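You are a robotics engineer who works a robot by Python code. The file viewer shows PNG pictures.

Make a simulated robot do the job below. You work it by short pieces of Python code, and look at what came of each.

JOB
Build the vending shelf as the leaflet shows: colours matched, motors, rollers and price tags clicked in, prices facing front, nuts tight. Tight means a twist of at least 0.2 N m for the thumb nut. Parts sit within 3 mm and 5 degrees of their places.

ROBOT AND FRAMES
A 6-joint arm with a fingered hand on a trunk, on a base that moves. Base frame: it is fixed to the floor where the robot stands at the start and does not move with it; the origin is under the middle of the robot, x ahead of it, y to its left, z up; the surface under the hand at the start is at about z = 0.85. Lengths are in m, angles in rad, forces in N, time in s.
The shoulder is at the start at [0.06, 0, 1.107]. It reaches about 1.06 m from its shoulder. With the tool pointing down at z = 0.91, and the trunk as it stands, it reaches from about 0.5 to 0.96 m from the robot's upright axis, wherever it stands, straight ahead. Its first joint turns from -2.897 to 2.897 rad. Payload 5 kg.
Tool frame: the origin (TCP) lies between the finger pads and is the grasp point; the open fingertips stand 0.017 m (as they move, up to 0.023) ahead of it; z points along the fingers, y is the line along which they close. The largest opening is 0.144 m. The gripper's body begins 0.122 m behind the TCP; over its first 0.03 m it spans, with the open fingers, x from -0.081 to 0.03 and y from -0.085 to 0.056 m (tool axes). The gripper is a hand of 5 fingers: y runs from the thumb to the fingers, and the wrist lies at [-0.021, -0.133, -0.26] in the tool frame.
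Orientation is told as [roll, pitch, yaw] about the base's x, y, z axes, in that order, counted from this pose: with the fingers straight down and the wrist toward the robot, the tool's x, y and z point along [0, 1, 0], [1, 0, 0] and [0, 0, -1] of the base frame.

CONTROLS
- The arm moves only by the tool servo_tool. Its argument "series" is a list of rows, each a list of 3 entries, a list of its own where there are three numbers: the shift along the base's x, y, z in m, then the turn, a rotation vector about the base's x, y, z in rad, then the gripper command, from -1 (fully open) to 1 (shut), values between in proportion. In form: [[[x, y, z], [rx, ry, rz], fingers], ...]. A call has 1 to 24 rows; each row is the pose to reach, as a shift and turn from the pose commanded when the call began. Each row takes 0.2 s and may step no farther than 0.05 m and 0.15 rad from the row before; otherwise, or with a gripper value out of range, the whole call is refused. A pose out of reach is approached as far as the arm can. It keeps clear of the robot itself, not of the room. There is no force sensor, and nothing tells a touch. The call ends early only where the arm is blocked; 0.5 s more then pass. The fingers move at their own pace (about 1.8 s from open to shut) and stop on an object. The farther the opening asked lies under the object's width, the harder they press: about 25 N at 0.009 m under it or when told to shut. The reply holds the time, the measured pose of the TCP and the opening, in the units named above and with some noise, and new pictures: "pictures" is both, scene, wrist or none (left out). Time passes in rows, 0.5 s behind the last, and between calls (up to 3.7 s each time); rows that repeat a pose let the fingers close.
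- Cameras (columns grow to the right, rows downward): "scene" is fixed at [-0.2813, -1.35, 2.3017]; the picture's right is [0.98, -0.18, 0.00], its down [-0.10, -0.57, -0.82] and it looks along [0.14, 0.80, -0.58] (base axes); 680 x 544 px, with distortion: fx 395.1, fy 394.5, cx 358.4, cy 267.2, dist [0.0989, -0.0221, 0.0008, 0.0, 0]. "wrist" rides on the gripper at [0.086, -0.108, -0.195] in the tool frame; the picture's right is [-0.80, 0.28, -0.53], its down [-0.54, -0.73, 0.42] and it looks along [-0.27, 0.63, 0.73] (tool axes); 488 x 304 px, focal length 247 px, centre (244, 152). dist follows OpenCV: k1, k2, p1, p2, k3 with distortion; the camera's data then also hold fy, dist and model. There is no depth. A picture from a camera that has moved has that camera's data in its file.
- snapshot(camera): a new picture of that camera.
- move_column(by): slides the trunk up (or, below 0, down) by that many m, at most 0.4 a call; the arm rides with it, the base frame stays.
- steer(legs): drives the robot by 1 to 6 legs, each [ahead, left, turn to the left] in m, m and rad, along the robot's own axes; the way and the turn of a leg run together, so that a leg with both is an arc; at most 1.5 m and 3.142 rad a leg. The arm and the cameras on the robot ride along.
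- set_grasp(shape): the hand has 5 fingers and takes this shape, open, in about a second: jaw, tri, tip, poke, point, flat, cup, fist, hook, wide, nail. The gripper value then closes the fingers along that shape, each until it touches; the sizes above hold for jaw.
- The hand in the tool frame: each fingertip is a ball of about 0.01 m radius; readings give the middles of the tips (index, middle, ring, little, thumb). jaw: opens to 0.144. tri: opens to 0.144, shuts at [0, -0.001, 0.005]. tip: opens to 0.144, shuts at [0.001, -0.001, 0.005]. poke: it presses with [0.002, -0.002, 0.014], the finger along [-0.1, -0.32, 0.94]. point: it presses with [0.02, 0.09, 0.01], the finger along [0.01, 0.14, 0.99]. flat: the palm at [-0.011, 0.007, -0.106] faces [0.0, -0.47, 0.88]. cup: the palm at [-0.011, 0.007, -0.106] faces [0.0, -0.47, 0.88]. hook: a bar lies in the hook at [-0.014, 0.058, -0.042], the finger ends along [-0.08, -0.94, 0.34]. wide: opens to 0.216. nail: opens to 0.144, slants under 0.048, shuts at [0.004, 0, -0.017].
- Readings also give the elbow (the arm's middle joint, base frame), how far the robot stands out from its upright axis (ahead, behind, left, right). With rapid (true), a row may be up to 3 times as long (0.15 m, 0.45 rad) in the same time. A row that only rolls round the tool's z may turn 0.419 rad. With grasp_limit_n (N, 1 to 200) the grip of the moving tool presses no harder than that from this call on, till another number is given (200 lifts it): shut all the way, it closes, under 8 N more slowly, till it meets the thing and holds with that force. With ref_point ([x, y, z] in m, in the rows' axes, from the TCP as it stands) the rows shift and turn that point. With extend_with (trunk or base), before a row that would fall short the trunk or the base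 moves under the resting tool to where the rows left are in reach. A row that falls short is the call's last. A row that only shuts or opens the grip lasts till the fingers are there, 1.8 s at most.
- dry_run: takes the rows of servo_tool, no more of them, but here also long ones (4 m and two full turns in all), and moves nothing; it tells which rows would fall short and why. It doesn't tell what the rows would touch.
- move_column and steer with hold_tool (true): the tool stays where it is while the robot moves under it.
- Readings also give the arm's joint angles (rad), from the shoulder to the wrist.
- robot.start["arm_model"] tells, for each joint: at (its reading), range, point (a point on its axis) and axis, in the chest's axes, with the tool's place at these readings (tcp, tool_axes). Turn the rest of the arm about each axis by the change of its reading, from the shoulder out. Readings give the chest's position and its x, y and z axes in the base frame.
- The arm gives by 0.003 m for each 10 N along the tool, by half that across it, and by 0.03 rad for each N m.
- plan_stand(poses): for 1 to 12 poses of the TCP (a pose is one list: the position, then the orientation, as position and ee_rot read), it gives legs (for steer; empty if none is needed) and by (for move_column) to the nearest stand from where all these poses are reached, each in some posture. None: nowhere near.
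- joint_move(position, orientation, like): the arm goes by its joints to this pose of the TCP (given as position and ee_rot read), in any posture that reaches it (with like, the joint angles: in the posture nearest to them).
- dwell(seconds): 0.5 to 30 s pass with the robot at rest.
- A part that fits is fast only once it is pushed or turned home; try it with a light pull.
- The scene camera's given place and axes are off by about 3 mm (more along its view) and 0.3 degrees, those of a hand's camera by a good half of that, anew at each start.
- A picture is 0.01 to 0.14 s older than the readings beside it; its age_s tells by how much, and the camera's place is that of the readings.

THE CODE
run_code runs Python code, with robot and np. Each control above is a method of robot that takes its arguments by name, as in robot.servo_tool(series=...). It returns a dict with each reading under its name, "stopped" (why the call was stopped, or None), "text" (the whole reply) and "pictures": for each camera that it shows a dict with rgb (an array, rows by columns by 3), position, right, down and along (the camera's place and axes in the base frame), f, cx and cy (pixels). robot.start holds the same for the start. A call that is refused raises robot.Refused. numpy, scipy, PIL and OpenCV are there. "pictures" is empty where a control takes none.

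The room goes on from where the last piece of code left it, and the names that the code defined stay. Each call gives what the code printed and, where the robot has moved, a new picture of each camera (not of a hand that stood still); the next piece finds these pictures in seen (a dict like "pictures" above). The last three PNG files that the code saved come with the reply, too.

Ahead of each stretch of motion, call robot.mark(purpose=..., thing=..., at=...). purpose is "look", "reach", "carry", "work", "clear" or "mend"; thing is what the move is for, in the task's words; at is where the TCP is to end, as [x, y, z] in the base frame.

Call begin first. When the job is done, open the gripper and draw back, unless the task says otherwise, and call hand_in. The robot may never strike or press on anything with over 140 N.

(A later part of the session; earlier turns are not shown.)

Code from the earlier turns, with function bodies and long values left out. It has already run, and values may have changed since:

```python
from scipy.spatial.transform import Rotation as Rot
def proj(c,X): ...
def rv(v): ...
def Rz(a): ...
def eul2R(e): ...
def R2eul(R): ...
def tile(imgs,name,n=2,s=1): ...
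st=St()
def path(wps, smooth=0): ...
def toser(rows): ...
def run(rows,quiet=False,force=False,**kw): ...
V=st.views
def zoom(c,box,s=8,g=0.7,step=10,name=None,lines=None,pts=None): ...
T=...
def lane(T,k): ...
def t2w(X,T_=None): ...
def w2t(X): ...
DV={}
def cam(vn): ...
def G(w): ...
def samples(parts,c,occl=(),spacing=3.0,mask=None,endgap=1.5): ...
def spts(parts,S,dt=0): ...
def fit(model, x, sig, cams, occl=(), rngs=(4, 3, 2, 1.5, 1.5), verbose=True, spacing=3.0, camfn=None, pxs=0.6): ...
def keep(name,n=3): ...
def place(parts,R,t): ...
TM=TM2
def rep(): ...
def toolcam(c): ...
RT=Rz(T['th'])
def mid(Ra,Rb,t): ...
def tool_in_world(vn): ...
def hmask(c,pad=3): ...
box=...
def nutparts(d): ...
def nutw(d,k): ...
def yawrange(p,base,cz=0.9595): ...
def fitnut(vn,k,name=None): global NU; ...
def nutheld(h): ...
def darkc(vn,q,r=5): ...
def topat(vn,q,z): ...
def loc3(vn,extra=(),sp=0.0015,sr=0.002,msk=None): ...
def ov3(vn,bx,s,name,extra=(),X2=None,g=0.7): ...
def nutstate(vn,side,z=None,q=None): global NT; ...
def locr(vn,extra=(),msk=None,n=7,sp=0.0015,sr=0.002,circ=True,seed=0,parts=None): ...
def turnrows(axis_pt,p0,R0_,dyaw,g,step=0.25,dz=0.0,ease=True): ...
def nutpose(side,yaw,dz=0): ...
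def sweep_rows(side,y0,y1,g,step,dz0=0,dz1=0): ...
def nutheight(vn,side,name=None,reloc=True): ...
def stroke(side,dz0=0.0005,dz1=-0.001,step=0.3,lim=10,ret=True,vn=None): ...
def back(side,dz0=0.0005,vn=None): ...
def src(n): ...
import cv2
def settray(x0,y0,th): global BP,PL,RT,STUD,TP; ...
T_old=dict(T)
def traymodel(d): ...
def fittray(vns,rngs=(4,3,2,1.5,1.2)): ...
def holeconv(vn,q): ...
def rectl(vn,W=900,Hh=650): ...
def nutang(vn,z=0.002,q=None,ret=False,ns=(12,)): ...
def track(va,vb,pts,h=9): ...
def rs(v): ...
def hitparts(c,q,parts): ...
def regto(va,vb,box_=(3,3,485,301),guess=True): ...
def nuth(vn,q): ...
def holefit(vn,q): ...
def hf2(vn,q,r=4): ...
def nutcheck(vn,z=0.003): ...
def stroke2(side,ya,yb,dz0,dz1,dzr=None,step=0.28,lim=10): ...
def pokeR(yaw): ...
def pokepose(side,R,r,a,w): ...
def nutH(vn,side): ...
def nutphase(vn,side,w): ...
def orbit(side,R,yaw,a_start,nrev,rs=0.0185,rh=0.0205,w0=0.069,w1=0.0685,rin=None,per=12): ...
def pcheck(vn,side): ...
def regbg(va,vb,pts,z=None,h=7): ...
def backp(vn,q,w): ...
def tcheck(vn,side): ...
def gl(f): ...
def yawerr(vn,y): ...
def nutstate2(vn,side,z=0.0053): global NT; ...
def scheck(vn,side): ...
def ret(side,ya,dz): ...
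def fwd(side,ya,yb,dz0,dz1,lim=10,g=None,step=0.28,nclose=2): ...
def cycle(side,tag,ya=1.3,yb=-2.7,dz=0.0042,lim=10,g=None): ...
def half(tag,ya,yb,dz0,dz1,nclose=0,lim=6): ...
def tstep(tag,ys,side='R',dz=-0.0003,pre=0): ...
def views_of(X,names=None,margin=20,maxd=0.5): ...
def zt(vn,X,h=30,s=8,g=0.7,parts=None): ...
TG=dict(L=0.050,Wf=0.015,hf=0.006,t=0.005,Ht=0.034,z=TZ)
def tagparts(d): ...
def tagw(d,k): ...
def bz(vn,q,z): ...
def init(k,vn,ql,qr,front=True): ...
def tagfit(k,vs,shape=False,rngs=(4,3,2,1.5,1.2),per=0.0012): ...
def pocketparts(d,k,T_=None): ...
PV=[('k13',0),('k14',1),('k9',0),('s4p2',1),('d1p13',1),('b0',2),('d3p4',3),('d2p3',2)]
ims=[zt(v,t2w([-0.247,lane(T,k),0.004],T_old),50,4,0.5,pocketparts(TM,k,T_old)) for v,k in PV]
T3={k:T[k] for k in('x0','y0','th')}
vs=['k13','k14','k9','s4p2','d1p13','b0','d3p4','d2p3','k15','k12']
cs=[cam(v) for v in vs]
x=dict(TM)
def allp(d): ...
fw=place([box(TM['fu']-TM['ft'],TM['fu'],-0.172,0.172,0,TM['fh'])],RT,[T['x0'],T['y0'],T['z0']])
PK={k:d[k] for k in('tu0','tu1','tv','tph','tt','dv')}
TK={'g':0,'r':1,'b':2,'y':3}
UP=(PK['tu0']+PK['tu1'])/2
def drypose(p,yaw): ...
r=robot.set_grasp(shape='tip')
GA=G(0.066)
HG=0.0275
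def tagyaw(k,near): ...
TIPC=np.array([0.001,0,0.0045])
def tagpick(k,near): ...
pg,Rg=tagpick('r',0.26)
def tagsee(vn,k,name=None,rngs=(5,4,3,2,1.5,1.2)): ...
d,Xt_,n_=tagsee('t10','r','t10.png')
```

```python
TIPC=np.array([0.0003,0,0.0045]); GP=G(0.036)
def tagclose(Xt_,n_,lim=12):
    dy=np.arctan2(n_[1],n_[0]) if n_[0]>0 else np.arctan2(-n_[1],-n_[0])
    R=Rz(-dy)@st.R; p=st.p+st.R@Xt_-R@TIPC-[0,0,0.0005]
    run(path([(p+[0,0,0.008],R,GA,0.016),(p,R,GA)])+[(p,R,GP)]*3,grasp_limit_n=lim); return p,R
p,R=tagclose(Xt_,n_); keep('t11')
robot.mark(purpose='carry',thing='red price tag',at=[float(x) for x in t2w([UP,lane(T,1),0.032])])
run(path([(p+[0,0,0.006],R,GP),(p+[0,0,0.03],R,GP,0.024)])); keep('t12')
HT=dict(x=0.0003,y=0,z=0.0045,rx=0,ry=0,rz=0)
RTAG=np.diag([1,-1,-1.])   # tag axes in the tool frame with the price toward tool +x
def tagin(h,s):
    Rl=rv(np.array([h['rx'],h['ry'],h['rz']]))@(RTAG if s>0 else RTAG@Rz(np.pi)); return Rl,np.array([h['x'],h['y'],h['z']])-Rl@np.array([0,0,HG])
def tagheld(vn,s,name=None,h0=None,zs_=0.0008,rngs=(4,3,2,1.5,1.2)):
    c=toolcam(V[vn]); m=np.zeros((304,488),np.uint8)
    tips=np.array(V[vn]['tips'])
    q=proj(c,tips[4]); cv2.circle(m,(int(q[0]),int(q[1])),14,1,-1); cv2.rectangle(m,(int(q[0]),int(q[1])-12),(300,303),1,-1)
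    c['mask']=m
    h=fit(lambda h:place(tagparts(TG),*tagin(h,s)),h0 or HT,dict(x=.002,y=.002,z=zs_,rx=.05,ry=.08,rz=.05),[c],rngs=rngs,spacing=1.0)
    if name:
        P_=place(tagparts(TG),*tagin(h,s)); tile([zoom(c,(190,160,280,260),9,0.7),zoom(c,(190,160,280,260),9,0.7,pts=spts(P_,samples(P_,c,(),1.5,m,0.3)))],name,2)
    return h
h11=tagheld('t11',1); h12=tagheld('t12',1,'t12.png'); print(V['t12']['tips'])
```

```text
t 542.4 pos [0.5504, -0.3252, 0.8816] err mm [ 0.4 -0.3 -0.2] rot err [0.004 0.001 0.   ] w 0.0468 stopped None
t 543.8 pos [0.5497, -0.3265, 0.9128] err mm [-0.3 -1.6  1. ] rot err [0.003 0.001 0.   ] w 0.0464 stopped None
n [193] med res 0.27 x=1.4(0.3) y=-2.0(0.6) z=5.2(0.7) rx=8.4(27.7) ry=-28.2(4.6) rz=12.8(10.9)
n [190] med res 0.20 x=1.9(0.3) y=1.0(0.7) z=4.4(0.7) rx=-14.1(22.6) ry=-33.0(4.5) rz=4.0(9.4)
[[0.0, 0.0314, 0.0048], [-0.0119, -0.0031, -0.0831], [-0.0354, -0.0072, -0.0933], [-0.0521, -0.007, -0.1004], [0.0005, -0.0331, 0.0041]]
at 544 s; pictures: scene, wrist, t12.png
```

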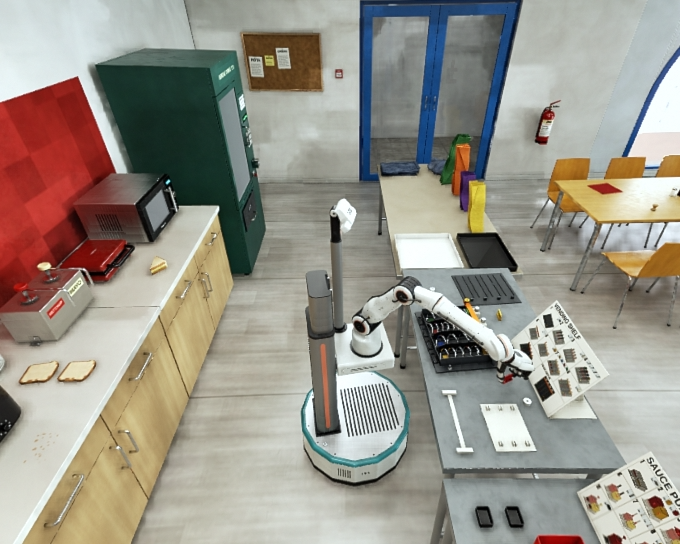

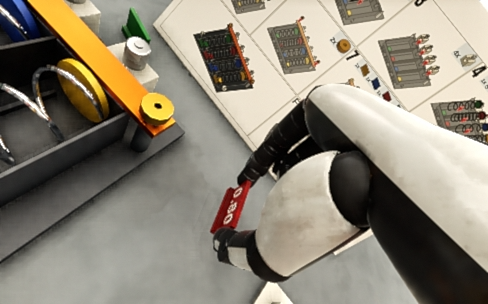

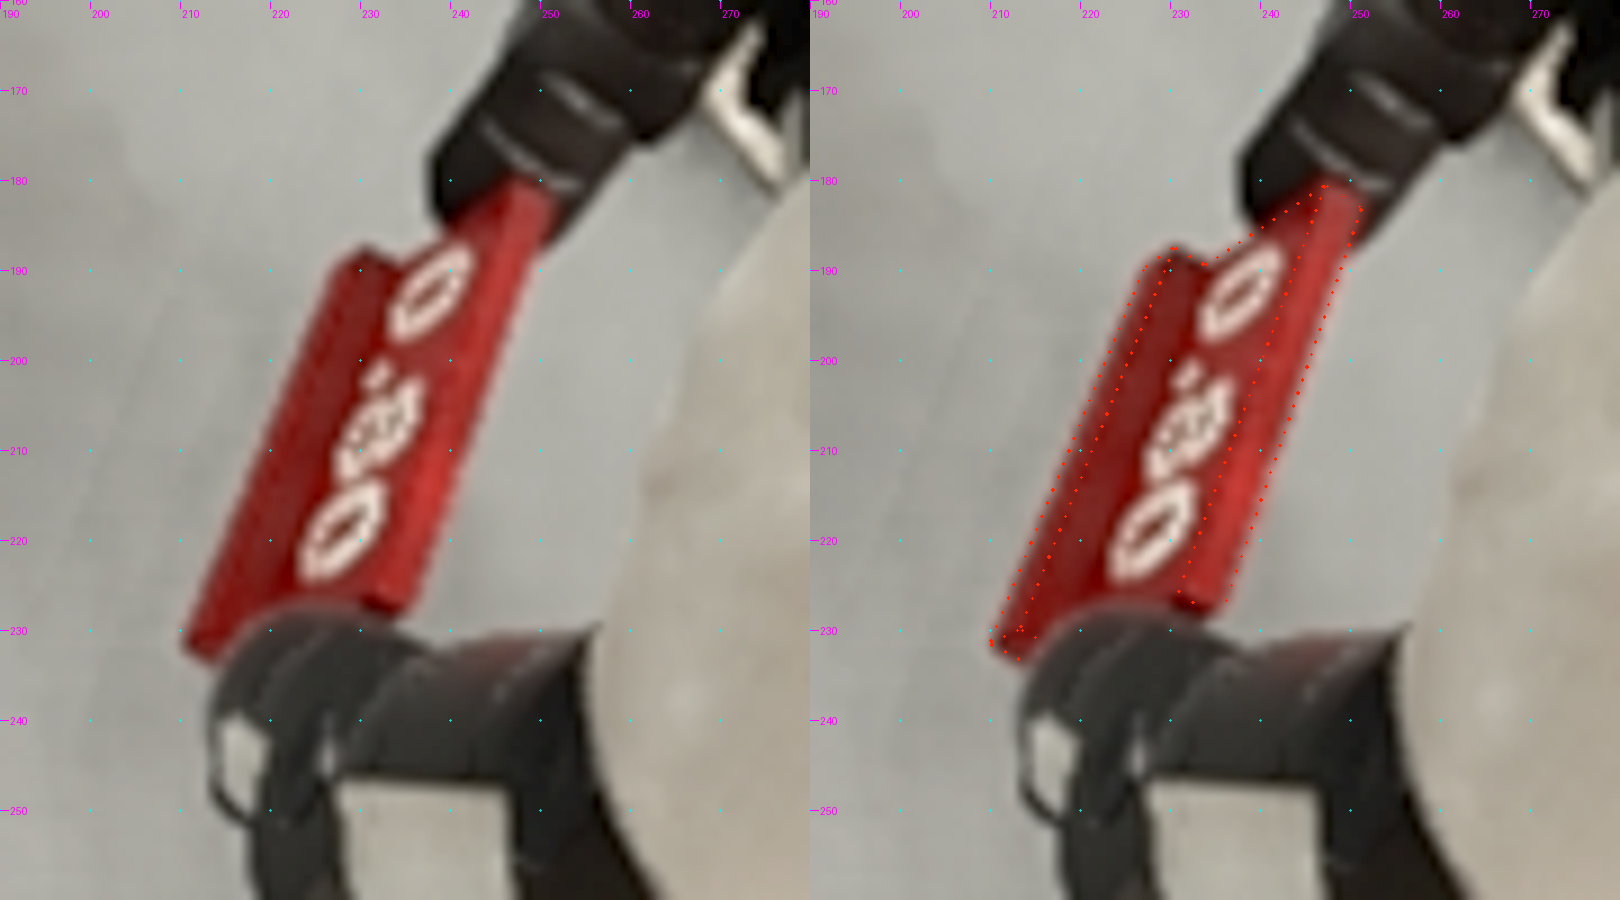

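```python
def tagheld(vn,s,name=None,h0=None,zs_=0.0005,rngs=(4,3,2,1.5,1.2),rys=0.003,verbose=True):
    c=toolcam(V[vn]); m=np.zeros((304,488),np.uint8); tips=np.array(V[vn]['tips'])
    q=proj(c,tips[4]); cv2.circle(m,(int(q[0]),int(q[1])),13,1,-1); cv2.rectangle(m,(int(q[0]),int(q[1])-11),(300,303),1,-1); c['mask']=m
    def model(h):
        e=h['e']; d=dict(TG); d.update(L=TG['L']+2*e,Wf=TG['Wf']+2*e,t=TG['t']+2*e,Ht=TG['Ht']+e); return place(tagparts(d),*tagin(h,s))
    h=fit(model,dict(h0 or HT,e=0),dict(x=.002,y=.002,z=zs_,rx=.02,ry=rys,rz=.05,e=.0005),[c],rngs=rngs,spacing=1.0,verbose=verbose)
    if name:
        P_=model(h); tile([zoom(c,(190,160,280,260),9,0.7),zoom(c,(190,160,280,260),9,0.7,pts=spts(P_,samples(P_,c,(),1.5,m,0.3)))],name,2)
    return h
h11=tagheld('t11',1); hT=tagheld('t12',1)
def tagtarget(k,h,s,w):
    Rl,tl=tagin(h,s); Rw_=RT@Rz(np.pi)   # price toward -u
    yaw=T['th']+(np.pi/2 if s>0 else -np.pi/2); R=eul2R([0,0,yaw]); E=Rw_@(R@Rl).T; R=Rz(Rot.from_matrix(E).as_rotvec()[2])@R
    return t2w([UP,lane(T,TK[k]),w])-R@tl,R
pt,Rt=tagtarget('r',hT,1,0.0205); print(pt,R2eul(Rt))
rows=path([(st.p+[-0.012,0.012,0.06],mid(st.R,Rt,0.12),GP,0.035),(pt+[0.03,-0.04,0.075],mid(st.R,Rt,0.92),GP,0.045),(pt+[0,0,0.04],Rt,GP,0.03),(pt,Rt,GP,0.018)],1)
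print(len(rows)); run(rows)
def tagstate(vn,k,s,h0,name=None,take=True,n=12,**kw):
    if take: keep(vn)
    h=tagheld(vn,s,None,h0,**kw); P_=place(tagparts(TG),*tagin(h,s)); m=np.zeros((304,488),np.uint8); ct=toolcam(V[vn])
    cv2.fillConvexPoly(m,cv2.convexHull(np.round(proj(ct,np.concatenate([p_.v for p_ in P_]))).astype(np.int32)),1); m=cv2.dilate(m,np.ones((7,7),np.uint8))
    locr(vn,extra=TAGS,msk=m,n=n,circ=False); pw,Rw=tool_in_world(vn); Rl,tl=tagin(h,s); X=w2t(pw+Rw@tl); e=X-[UP,lane(T,TK[k]),0]
    er=Rot.from_matrix(RT.T@Rw@Rl@Rz(np.pi).T).as_rotvec()
    print('foot - pocket (u,v,w)',(e*1000).round(1),'rot',(er*1000).round(0),'true-cmd',(RT.T@(pw-st.p)*1000).round(1),'tips',(np.array(V[vn]['tips'])[[0,4]]*1000).round(1).tolist())
    if name: ov3(vn,(160,150,290,280),7,name,extra=TAGS+place(P_,Rw,pw),g=0.55)
    return h,e,er
TAGS=[]
h,e,er=tagstate('t13','r',1,hT,'t13.png')
```

```text
n [195] med res 0.11 x=1.4(0.2) y=-0.8(0.5) z=4.8(0.5) rx=4.1(17.6) ry=-2.1(2.6) rz=8.8(8.1) e=-0.5(0.1)
n [196] med res 0.15 x=1.4(0.2) y=-0.1(0.4) z=4.7(0.5) rx=-7.2(13.2) ry=-0.1(2.6) rz=5.9(6.9) e=-0.5(0.1)
[0.3016 0.0313 0.913 ] [0.     0.     1.5283]
17
t 548.2 pos [0.302, 0.0327, 0.9128] err mm [ 0.4  1.4 -0.2] rot err [ 0.001 -0.     0.004] w 0.0464 stopped None
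n [206] med res 0.21 x=1.4(0.2) y=1.5(0.4) z=4.5(0.5) rx=-7.5(12.0) ry=1.2(2.7) rz=-3.9(6.1) e=0.2(0.1)
locate 634 [354, 280, 276, 223, 221, 220, 215, 186, 179, 178, 174, 145] [ 2.4  0.9 -0.6  3.   0.6  0.1]
foot - pocket (u,v,w) [ 2.3  4.1 20. ] rot [10.  2. 11.] true-cmd [ 2.4  2.4 -0.7] tips [[0.0, 31.4, 4.8], [0.5, -33.1, 4.1]]
at 548 s; pictures: scene, wrist, t13.png
```

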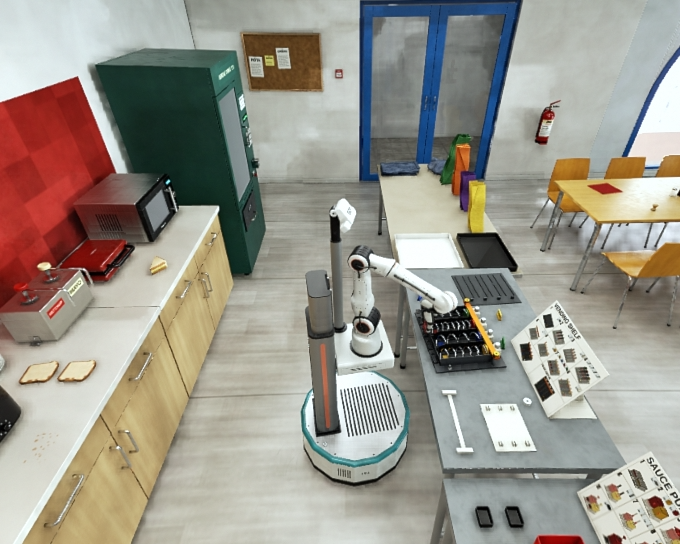

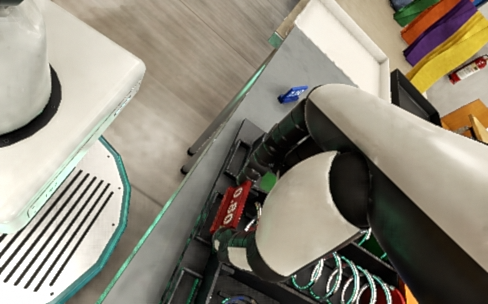

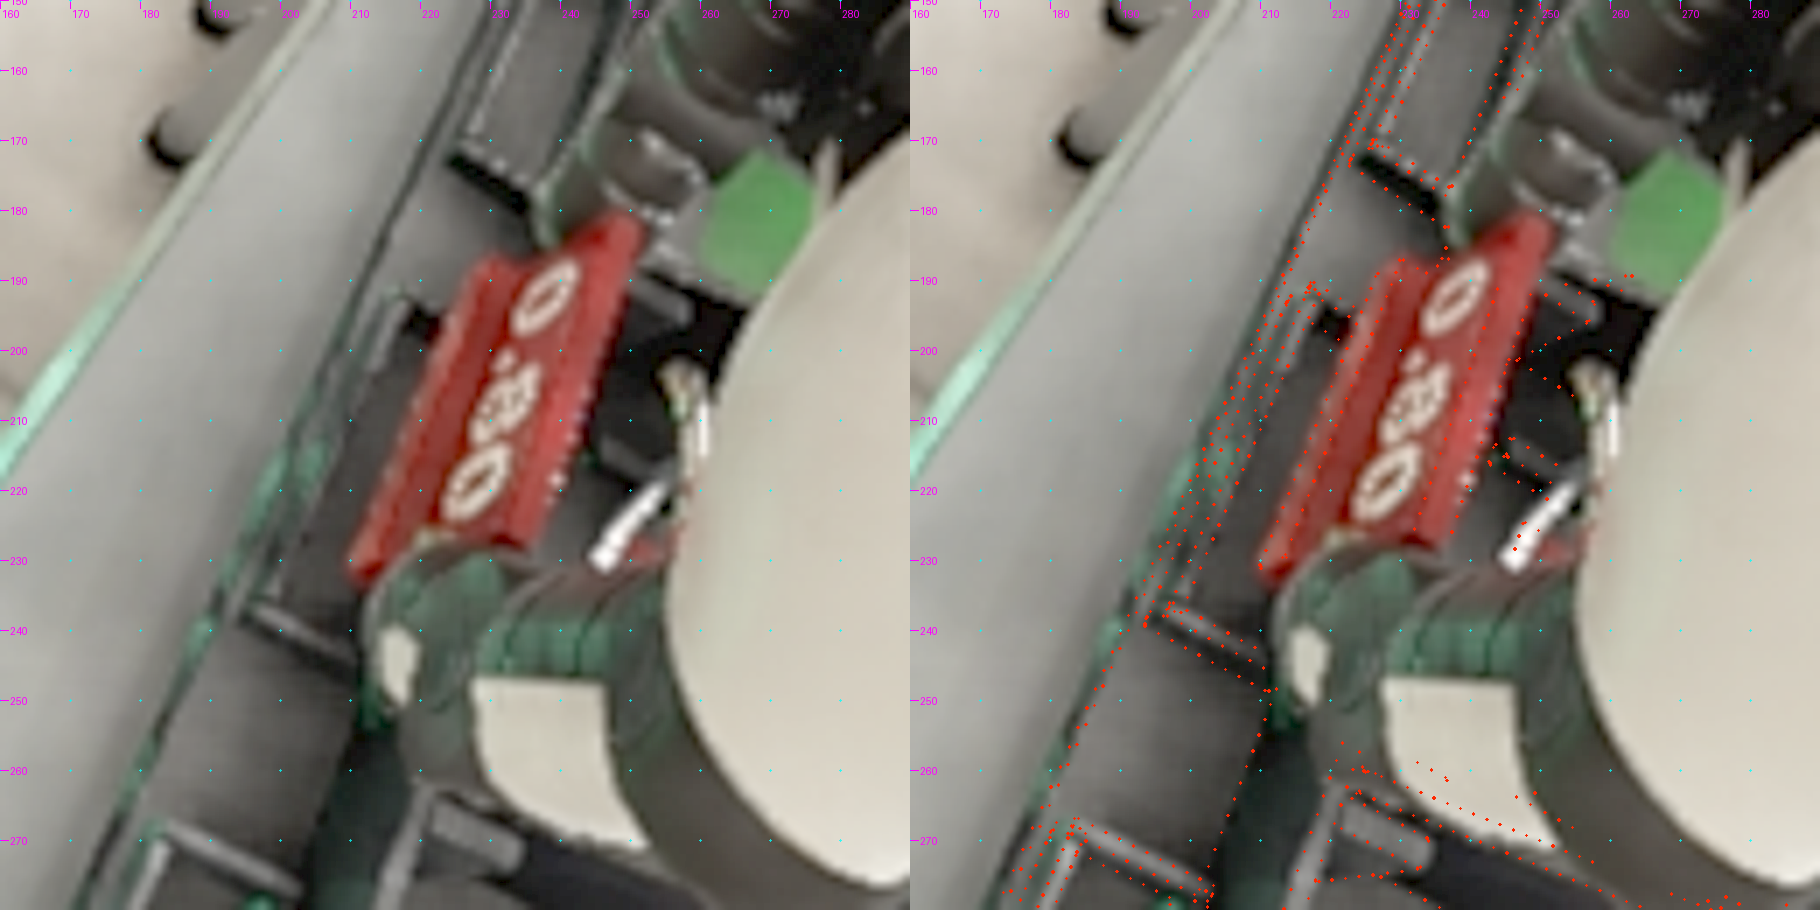

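```python
hT=dict(hT,y=0.0004)
def tagmove(e,er,w,du=-0.0005,via=True,g=None):
    g=st.g if g is None else g; R=Rz(-er[2]*0.8)@st.R; p=st.p-RT@(e-[du,0,w])
    return ([(np.r_[p[:2],(st.p[2]+p[2])/2],R,g)] if via else [])+[(p,R,g)]
def tagfixed(vn,k,s,h,name=None,n=12,take=True):
    if take: keep(vn)
    P_=place(tagparts(TG),*tagin(h,s)); m=np.zeros((304,488),np.uint8); ct=toolcam(V[vn])
    cv2.fillConvexPoly(m,cv2.convexHull(np.round(proj(ct,np.concatenate([p_.v for p_ in P_]))).astype(np.int32)),1); m=cv2.dilate(m,np.ones((7,7),np.uint8))
    locr(vn,extra=TAGS,msk=m,n=n,circ=False); pw,Rw=tool_in_world(vn); Rl,tl=tagin(h,s); X=w2t(pw+Rw@tl); e=X-[UP,lane(T,TK[k]),0]
    er=Rot.from_matrix(RT.T@Rw@Rl@Rz(np.pi).T).as_rotvec()
    print('foot - pocket (u,v,w)',(e*1000).round(1),'rot',(er*1000).round(0),'true-cmd',(RT.T@(pw-st.p)*1000).round(1),'tips',(np.array(V[vn]['tips'])[[0,4]]*1000).round(1).tolist())
    if name: ov3(vn,(175,160,275,260),9,name,extra=TAGS+place(P_,Rw,pw),g=0.55)
    return e,er
e[1]-=0.0011
settray(T['x0']-0.0012,T['y0']-0.0005,T['th'])
run(tagmove(e,er,0.0115)); e,er=tagfixed('t14','r',1,hT,'t14.png',n=16)
```

```text
t 548.9 pos [0.2997, 0.0286, 0.9038] err mm [ 1.   0.1 -0.7] rot err [ 0.002 -0.002 -0.   ] w 0.0464 stopped None
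locate 527 [294, 293, 293, 293, 293, 293, 293, 292, 292, 292, 292, 292, 237, 236, 197, 180] [ 0.2 -0.   0.1  2.7  0.3 -0.2]
foot - pocket (u,v,w) [-0.4 -0.5 11.2] rot [10.  2. -8.] true-cmd [ 1.2  1.3 -0.9] tips [[0.0, 31.4, 4.8], [0.5, -33.1, 4.1]]
at 549 s; pictures: scene, wrist, t14.png
```

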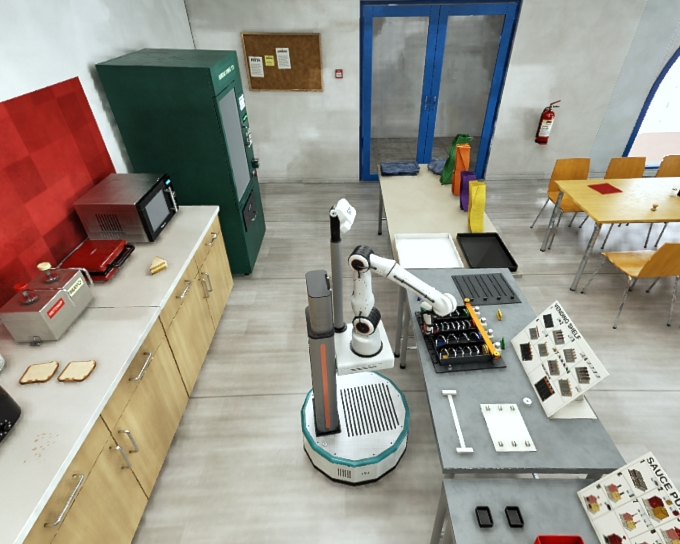

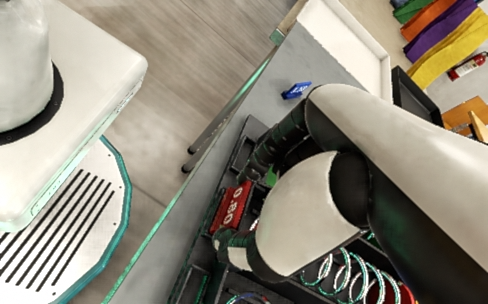

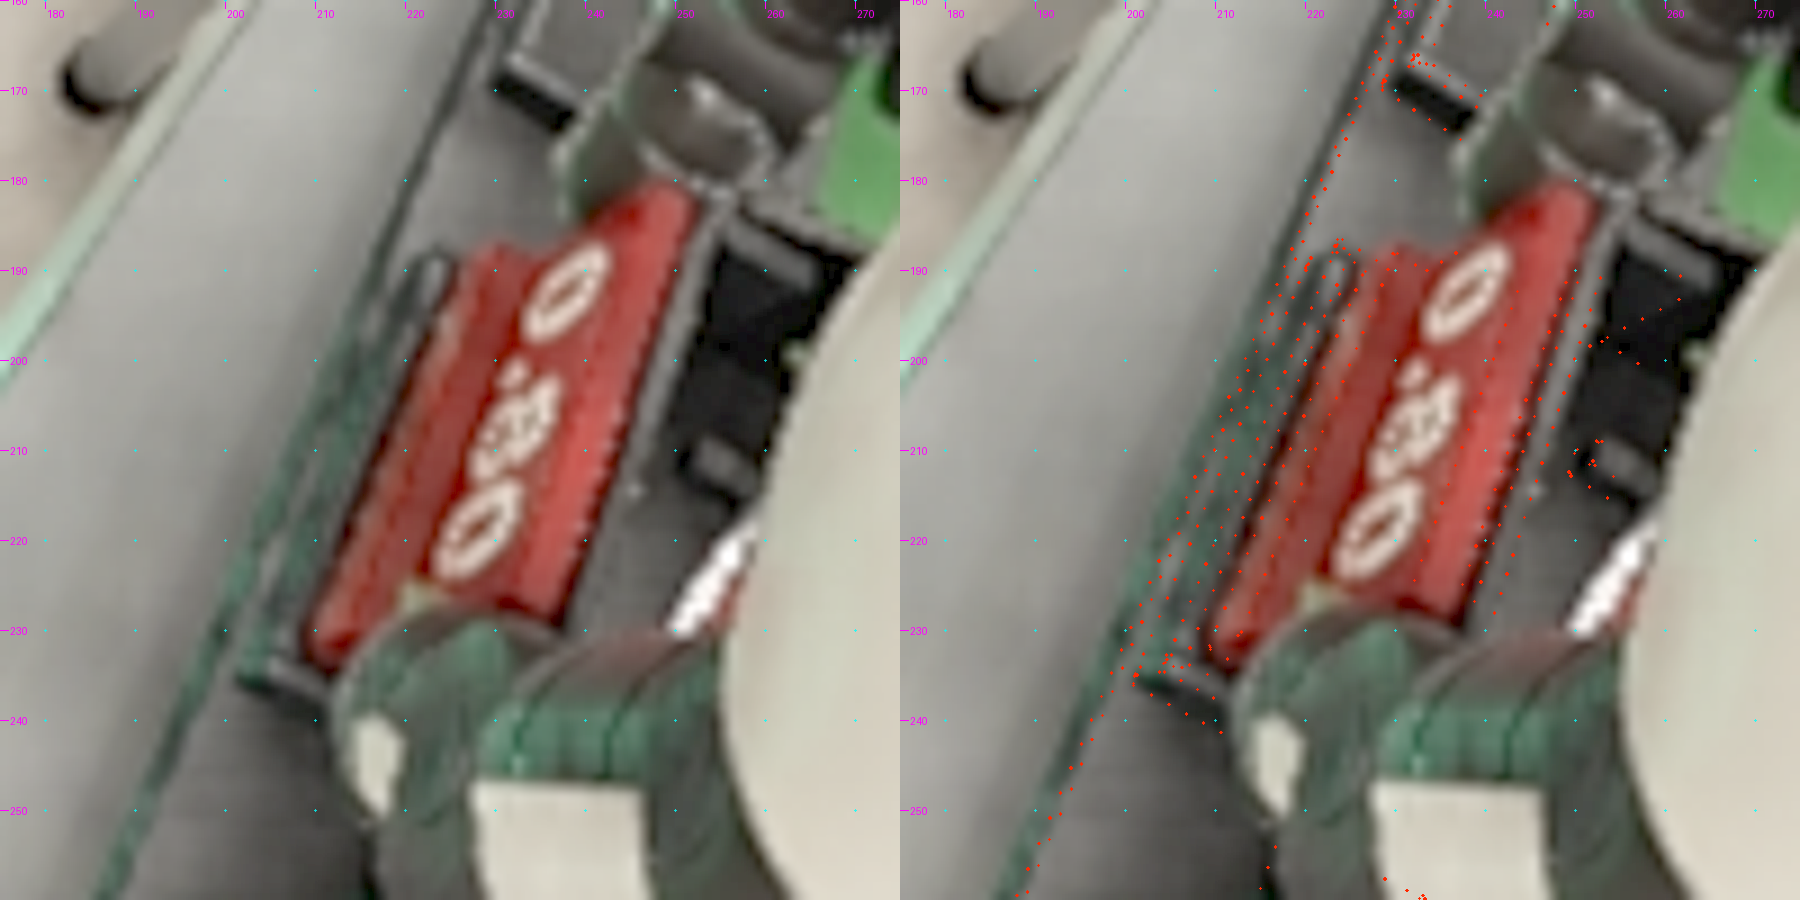

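```python
p=st.p-RT@np.array([0.0001,-0.0004,0]); R=Rz(0.005)@st.R
run([(p+[0,0,-dz],R,GP) for dz in (0.003,0.006,0.009)]); e,er=tagfixed('t15','r',1,hT,'t15.png',n=16)
```

```text
t 549.9 pos [0.3001, 0.0286, 0.8957] err mm [ 1.5 -0.3  0.2] rot err [ 0.002 -0.001 -0.002] w 0.0464 stopped None
locate 504 [289, 288, 288, 288, 288, 287, 287, 287, 287, 242, 237, 236, 235, 235, 225, 171] [-0.4 -1.3 -0.6  1.8  0.1  0.6]
foot - pocket (u,v,w) [-0.3 -0.4  1.9] rot [11. -0. -7.] true-cmd [ 1.3  1.  -1.1] tips [[0.0, 31.4, 4.8], [0.5, -33.1, 4.1]]
at 550 s; pictures: scene, wrist, t15.png
```

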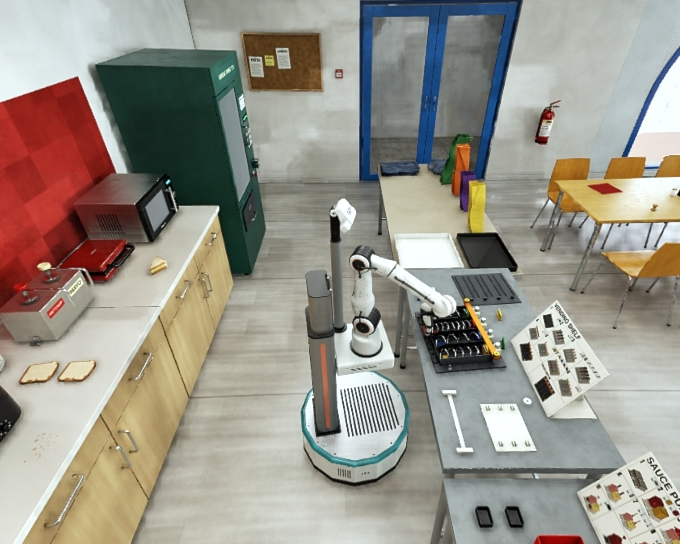

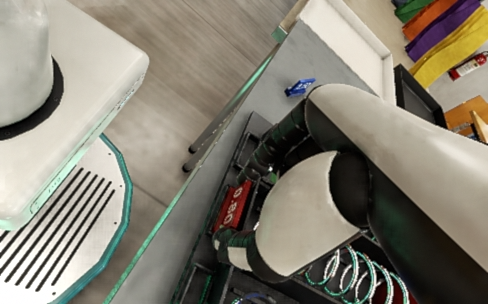

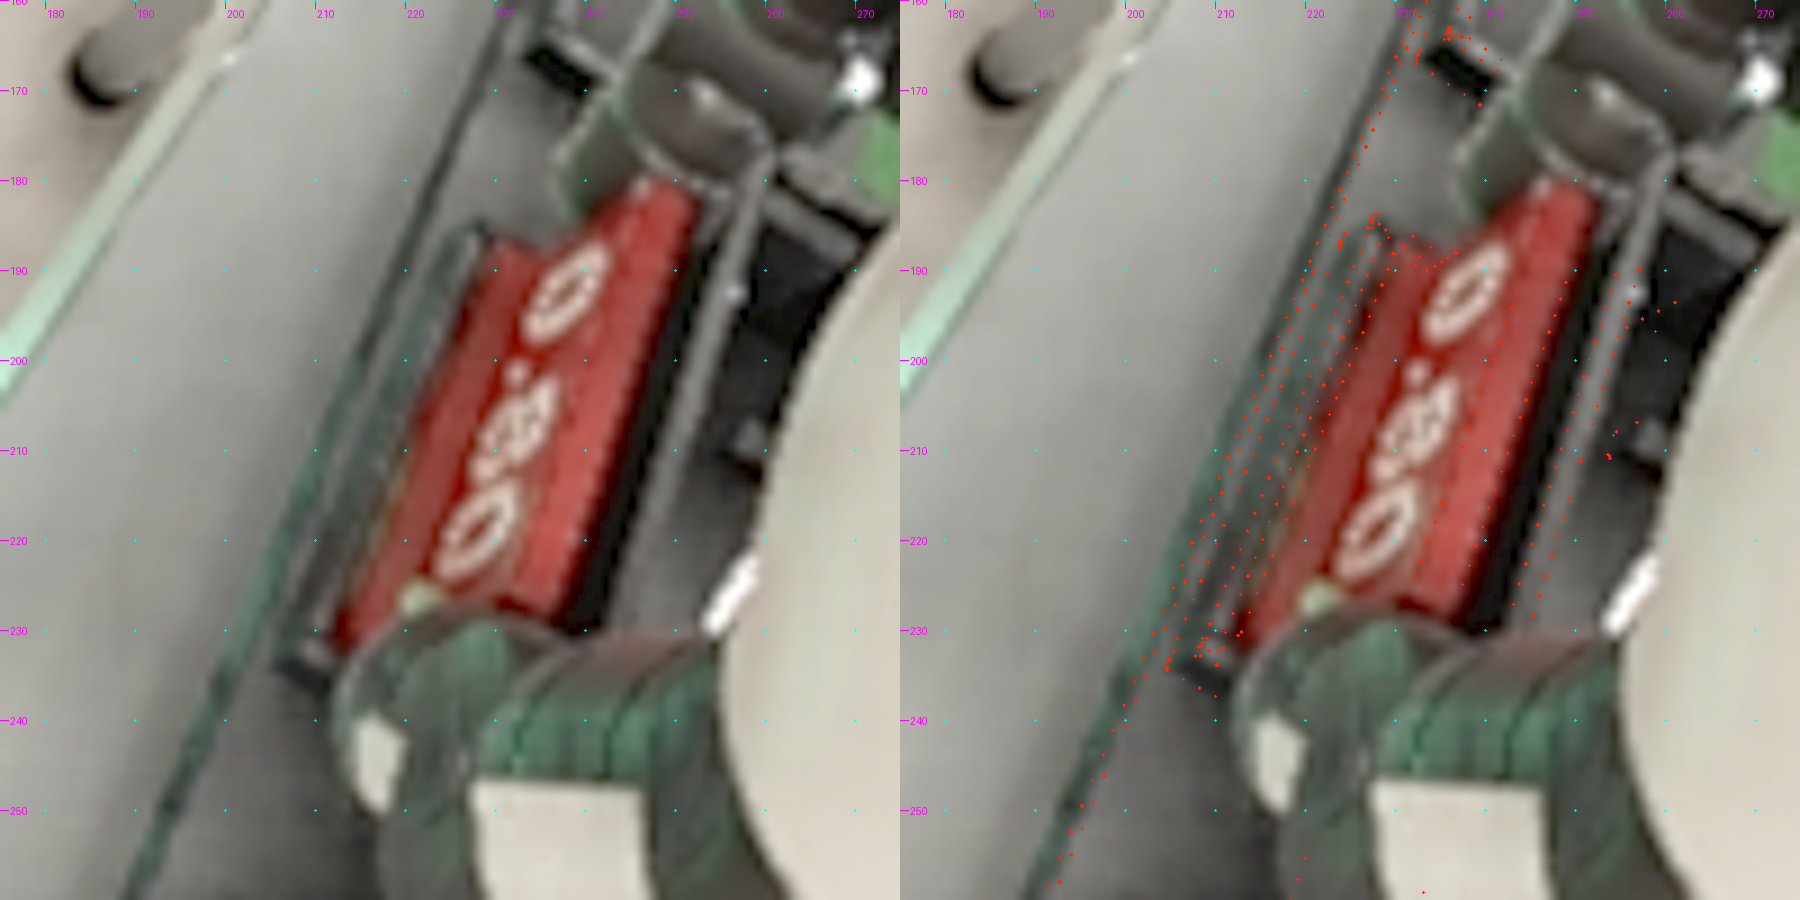

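```python
p,R=st.p.copy(),st.R
robot.mark(purpose='work',thing='red price tag',at=[float(x) for x in p-[0,0,0.002]])
run([(p,R,GP)]+[(p+[0,0,-dz],R,GP) for dz in (0.003,0.006,0.0085,0.0085)],grasp_limit_n=25)
e,er=tagfixed('t16','r',1,hT,'t16.png',n=16)
def shift(va,vb,pts=((238,192.5),(232,208),(228,219)),h=5):
    q=track(va,vb,list(pts),h); return (q-np.array(pts)).round(2)
print(shift('t15','t16')); ct=toolcam(V['t15']); X=np.array([0.004,0,0.008]); print([(proj(ct,X+np.eye(3)[i]*0.001)-proj(ct,X)).round(2) for i in range(3)])
```

```text
t 551.0 pos [0.3018, 0.0286, 0.8904] err mm [ 3.2 -0.3  3.4] rot err [-0.001 -0.002 -0.003] w 0.0456 stopped None
locate 500 [282, 282, 281, 281, 281, 281, 281, 281, 281, 281, 281, 281, 229, 227, 176, 169] [ 0.  -0.1 -0.8  2.6 -0.5  0.1]
foot - pocket (u,v,w) [ 0.5 -0.4 -1.9] rot [ 9. -2. -8.] true-cmd [2.1 1.1 3.6] tips [[0.0, 31.4, 4.8], [0.6, -32.2, 4.5]]
[[ 0.95 -0.69]
 [ 1.15 -0.72]
 [ 1.18 -0.61]]
[array([-0.84, -0.5 ]), array([ 0.32, -0.9 ]), array([-0.52,  0.27])]
at 551 s; pictures: scene, wrist, t16.png
```

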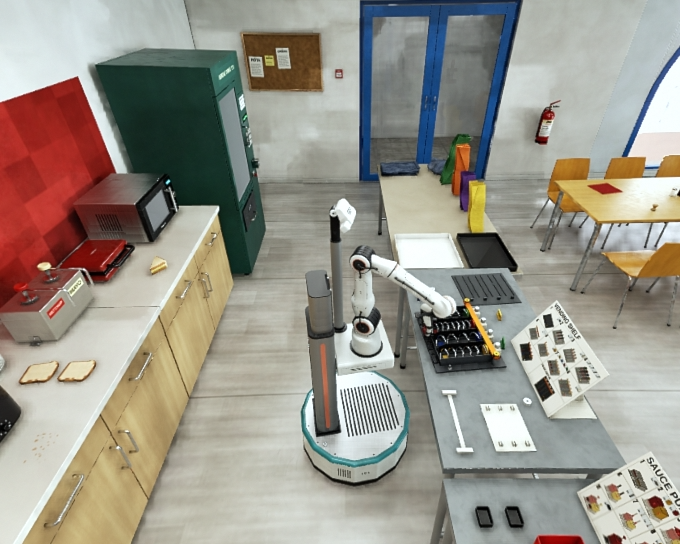

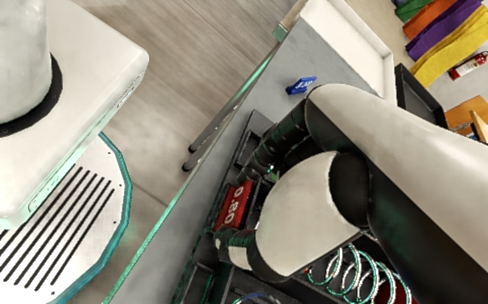

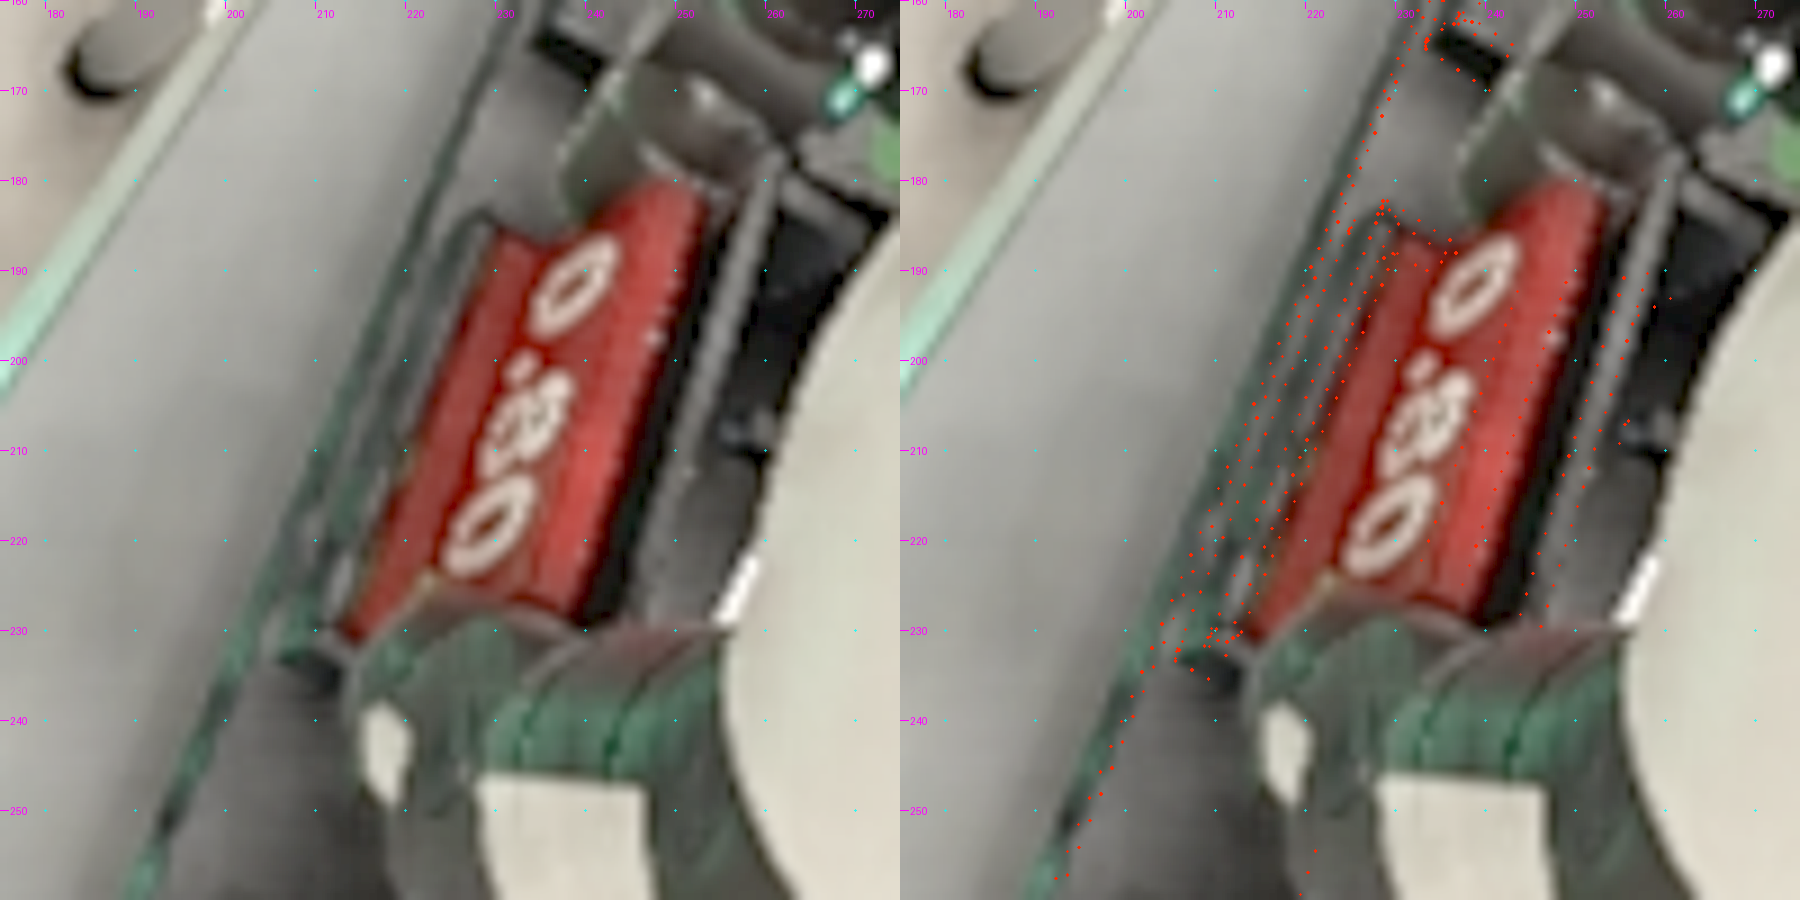

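```python
pn_=p-[0,0,0.0019]
run([(p+[0,0,-0.0115],R,GP)]*2+[(pn_+[0,0,-0.003],R,GP)],grasp_limit_n=25)
run([(pn_+[0,0,-0.0005],R,GP)]*2+[(pn_+[0,0,dz],R,GP) for dz in (0.002,0.0045)],grasp_limit_n=3)
e,er=tagfixed('t17','r',1,hT,'t17.png',n=16); print(shift('t15','t17'))
```

```text
t 552.0 pos [0.3016, 0.0286, 0.8909] err mm [ 3.  -0.3  0.3] rot err [ 0.001 -0.002 -0.003] w 0.0455 stopped None
t 553.3 pos [0.2994, 0.0288, 0.8985] err mm [ 0.8 -0.1  0.4] rot err [-0.    -0.003 -0.001] w 0.0471 stopped None
locate 493 [285, 285, 285, 284, 284, 284, 284, 284, 284, 269, 169, 164, 163, 162, 162, 142] [ 0.7 -1.1  0.8  1.7 -0.5  0.8]
foot - pocket (u,v,w) [-0.7 -0.2  5.2] rot [11. -1. -7.] true-cmd [ 0.9  1.2 -0.4] tips [[0.0, 32.5, 4.6], [-0.4, -33.8, 3.7]]
[[ 0.08  0.11]
 [ 0.01  0.16]
 [-0.04  0.23]]
at 553 s; pictures: scene, wrist, t17.png
```

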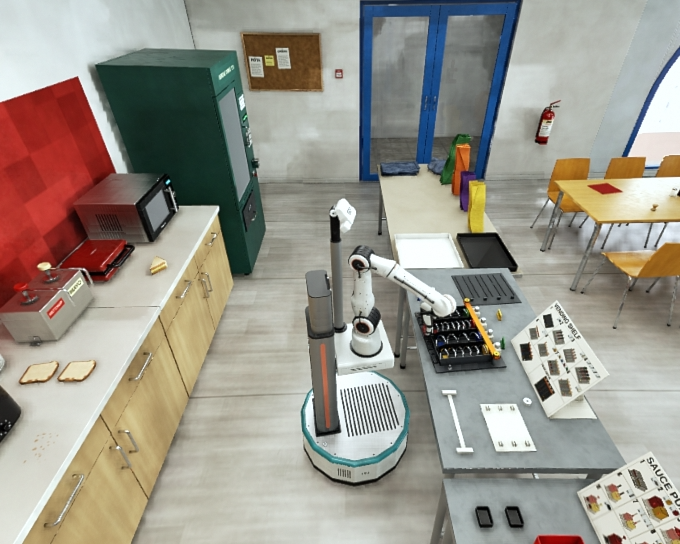

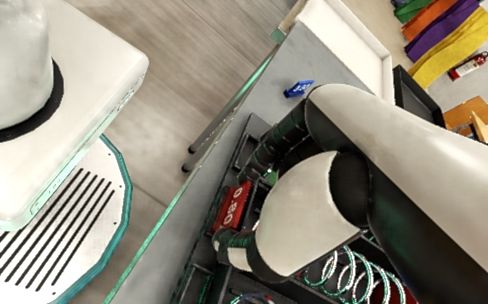

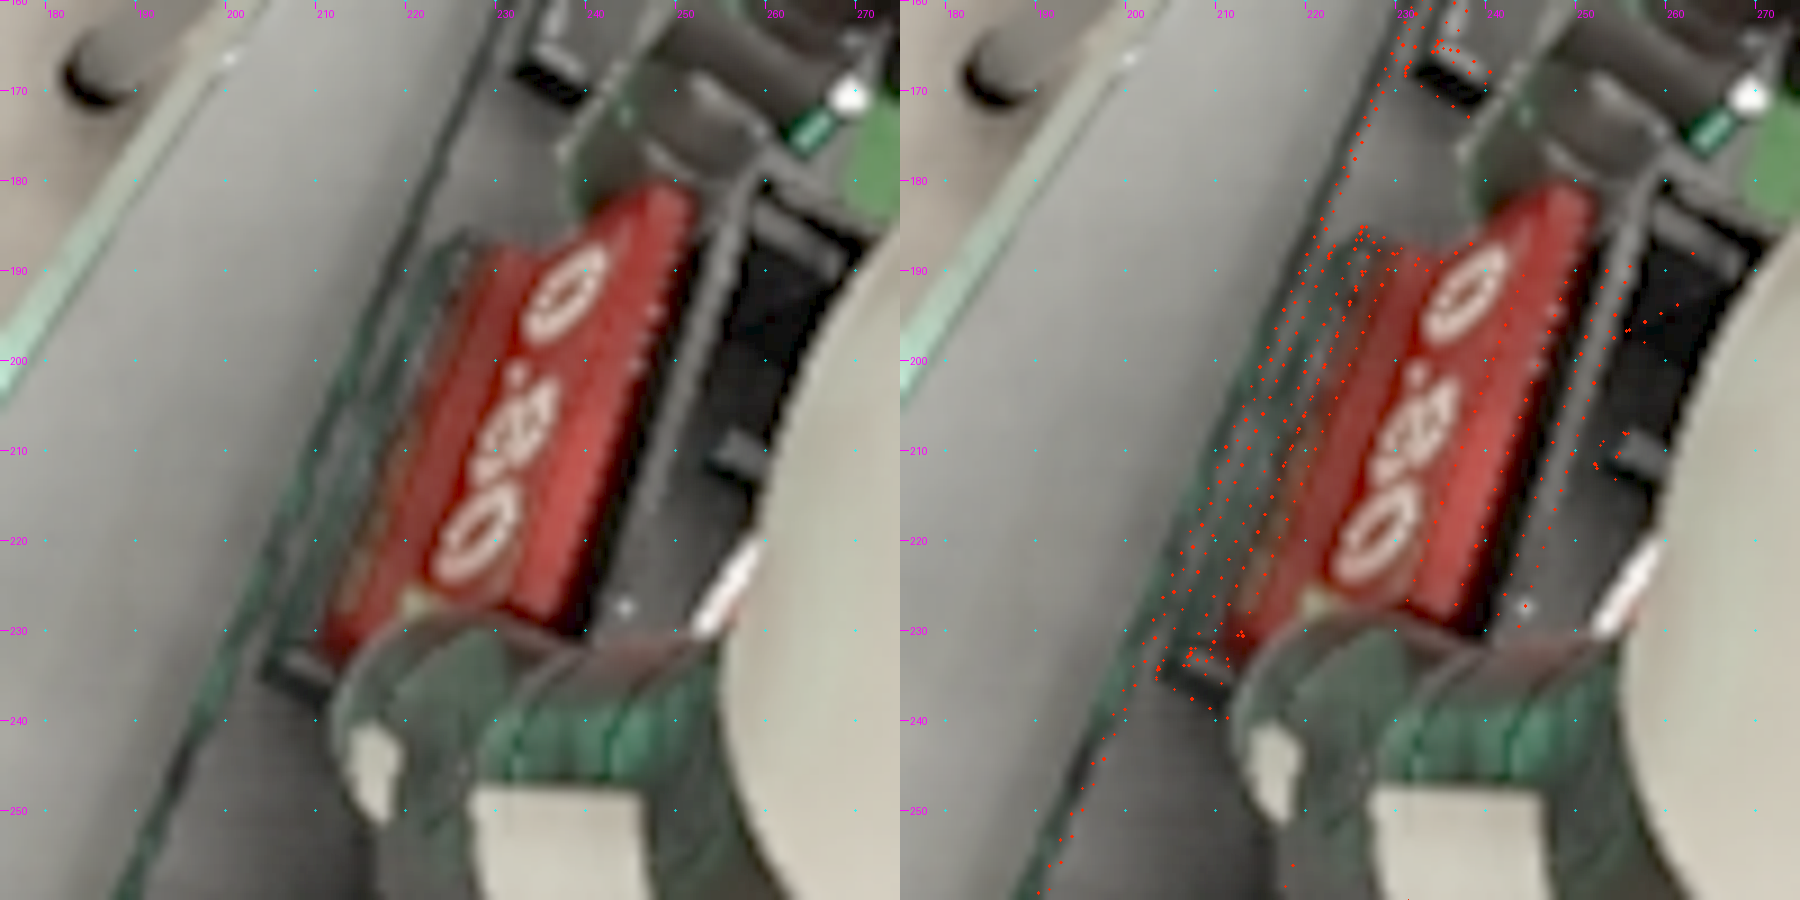

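```python
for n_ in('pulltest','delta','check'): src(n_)
for l in st.log:
    if 95<l[0]<215:
        e_=(np.array(l[3])-l[1])*1000
        if l[1][2]<0.935 and l[1][0]>0.55 and l[1][0]<0.63 and l[1][1]<0.1: print(l[0],(w2t(l[1])*1000).round(1),'read w %.1f'%(w2t(l[3])[2]*1000),e_.round(1),l[5])
```

```text
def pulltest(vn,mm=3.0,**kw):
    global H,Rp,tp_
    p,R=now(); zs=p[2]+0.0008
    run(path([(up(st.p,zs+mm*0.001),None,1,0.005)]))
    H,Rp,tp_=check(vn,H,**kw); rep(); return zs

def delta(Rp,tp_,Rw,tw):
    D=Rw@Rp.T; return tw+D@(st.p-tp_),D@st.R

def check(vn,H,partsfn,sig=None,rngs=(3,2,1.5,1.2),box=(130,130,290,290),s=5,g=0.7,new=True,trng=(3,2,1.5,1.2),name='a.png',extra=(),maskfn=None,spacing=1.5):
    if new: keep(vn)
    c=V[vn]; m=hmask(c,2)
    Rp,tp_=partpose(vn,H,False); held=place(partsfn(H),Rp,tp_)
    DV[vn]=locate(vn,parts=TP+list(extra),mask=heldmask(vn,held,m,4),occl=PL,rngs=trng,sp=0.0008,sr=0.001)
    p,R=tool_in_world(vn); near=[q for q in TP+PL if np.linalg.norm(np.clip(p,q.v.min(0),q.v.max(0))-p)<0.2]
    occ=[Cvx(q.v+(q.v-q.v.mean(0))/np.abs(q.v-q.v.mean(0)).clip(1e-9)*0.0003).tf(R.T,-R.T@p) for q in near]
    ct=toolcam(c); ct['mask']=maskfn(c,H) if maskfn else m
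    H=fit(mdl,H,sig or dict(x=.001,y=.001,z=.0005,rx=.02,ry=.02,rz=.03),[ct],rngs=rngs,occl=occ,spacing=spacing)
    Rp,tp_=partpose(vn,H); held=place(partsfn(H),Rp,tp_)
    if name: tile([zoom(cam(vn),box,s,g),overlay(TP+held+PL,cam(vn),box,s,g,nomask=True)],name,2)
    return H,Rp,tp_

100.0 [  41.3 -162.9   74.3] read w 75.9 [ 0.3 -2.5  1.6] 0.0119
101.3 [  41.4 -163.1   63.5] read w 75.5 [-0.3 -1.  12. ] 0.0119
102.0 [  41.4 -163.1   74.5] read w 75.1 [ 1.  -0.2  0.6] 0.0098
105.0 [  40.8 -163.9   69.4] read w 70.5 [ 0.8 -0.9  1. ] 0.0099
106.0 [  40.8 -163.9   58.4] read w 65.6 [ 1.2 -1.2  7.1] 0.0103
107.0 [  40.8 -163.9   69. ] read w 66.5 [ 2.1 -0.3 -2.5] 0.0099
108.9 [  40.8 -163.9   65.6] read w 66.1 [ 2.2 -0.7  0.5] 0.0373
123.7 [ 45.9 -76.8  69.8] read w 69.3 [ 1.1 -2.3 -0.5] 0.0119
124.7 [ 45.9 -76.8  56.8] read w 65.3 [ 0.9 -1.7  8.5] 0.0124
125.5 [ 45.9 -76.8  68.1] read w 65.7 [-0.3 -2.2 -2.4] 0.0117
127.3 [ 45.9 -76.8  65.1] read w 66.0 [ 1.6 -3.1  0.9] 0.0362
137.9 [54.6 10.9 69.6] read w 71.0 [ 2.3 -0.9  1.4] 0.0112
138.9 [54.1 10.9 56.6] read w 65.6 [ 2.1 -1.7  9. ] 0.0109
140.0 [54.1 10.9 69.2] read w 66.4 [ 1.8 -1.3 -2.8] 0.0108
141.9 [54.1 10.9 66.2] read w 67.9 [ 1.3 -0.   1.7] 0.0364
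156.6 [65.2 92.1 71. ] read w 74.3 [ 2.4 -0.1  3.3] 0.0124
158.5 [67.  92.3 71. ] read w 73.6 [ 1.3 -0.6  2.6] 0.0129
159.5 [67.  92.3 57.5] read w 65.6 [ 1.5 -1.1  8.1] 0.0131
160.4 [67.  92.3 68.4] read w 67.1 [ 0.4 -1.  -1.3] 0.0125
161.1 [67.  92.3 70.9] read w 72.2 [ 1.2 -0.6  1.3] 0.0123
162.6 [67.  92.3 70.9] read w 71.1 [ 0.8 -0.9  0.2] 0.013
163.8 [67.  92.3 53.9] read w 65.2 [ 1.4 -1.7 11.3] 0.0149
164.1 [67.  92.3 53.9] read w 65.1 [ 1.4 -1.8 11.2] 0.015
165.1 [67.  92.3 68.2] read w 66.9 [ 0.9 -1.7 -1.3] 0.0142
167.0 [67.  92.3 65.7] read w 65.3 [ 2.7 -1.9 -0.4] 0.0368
at 553 s; pictures: none, as the robot has not moved
```

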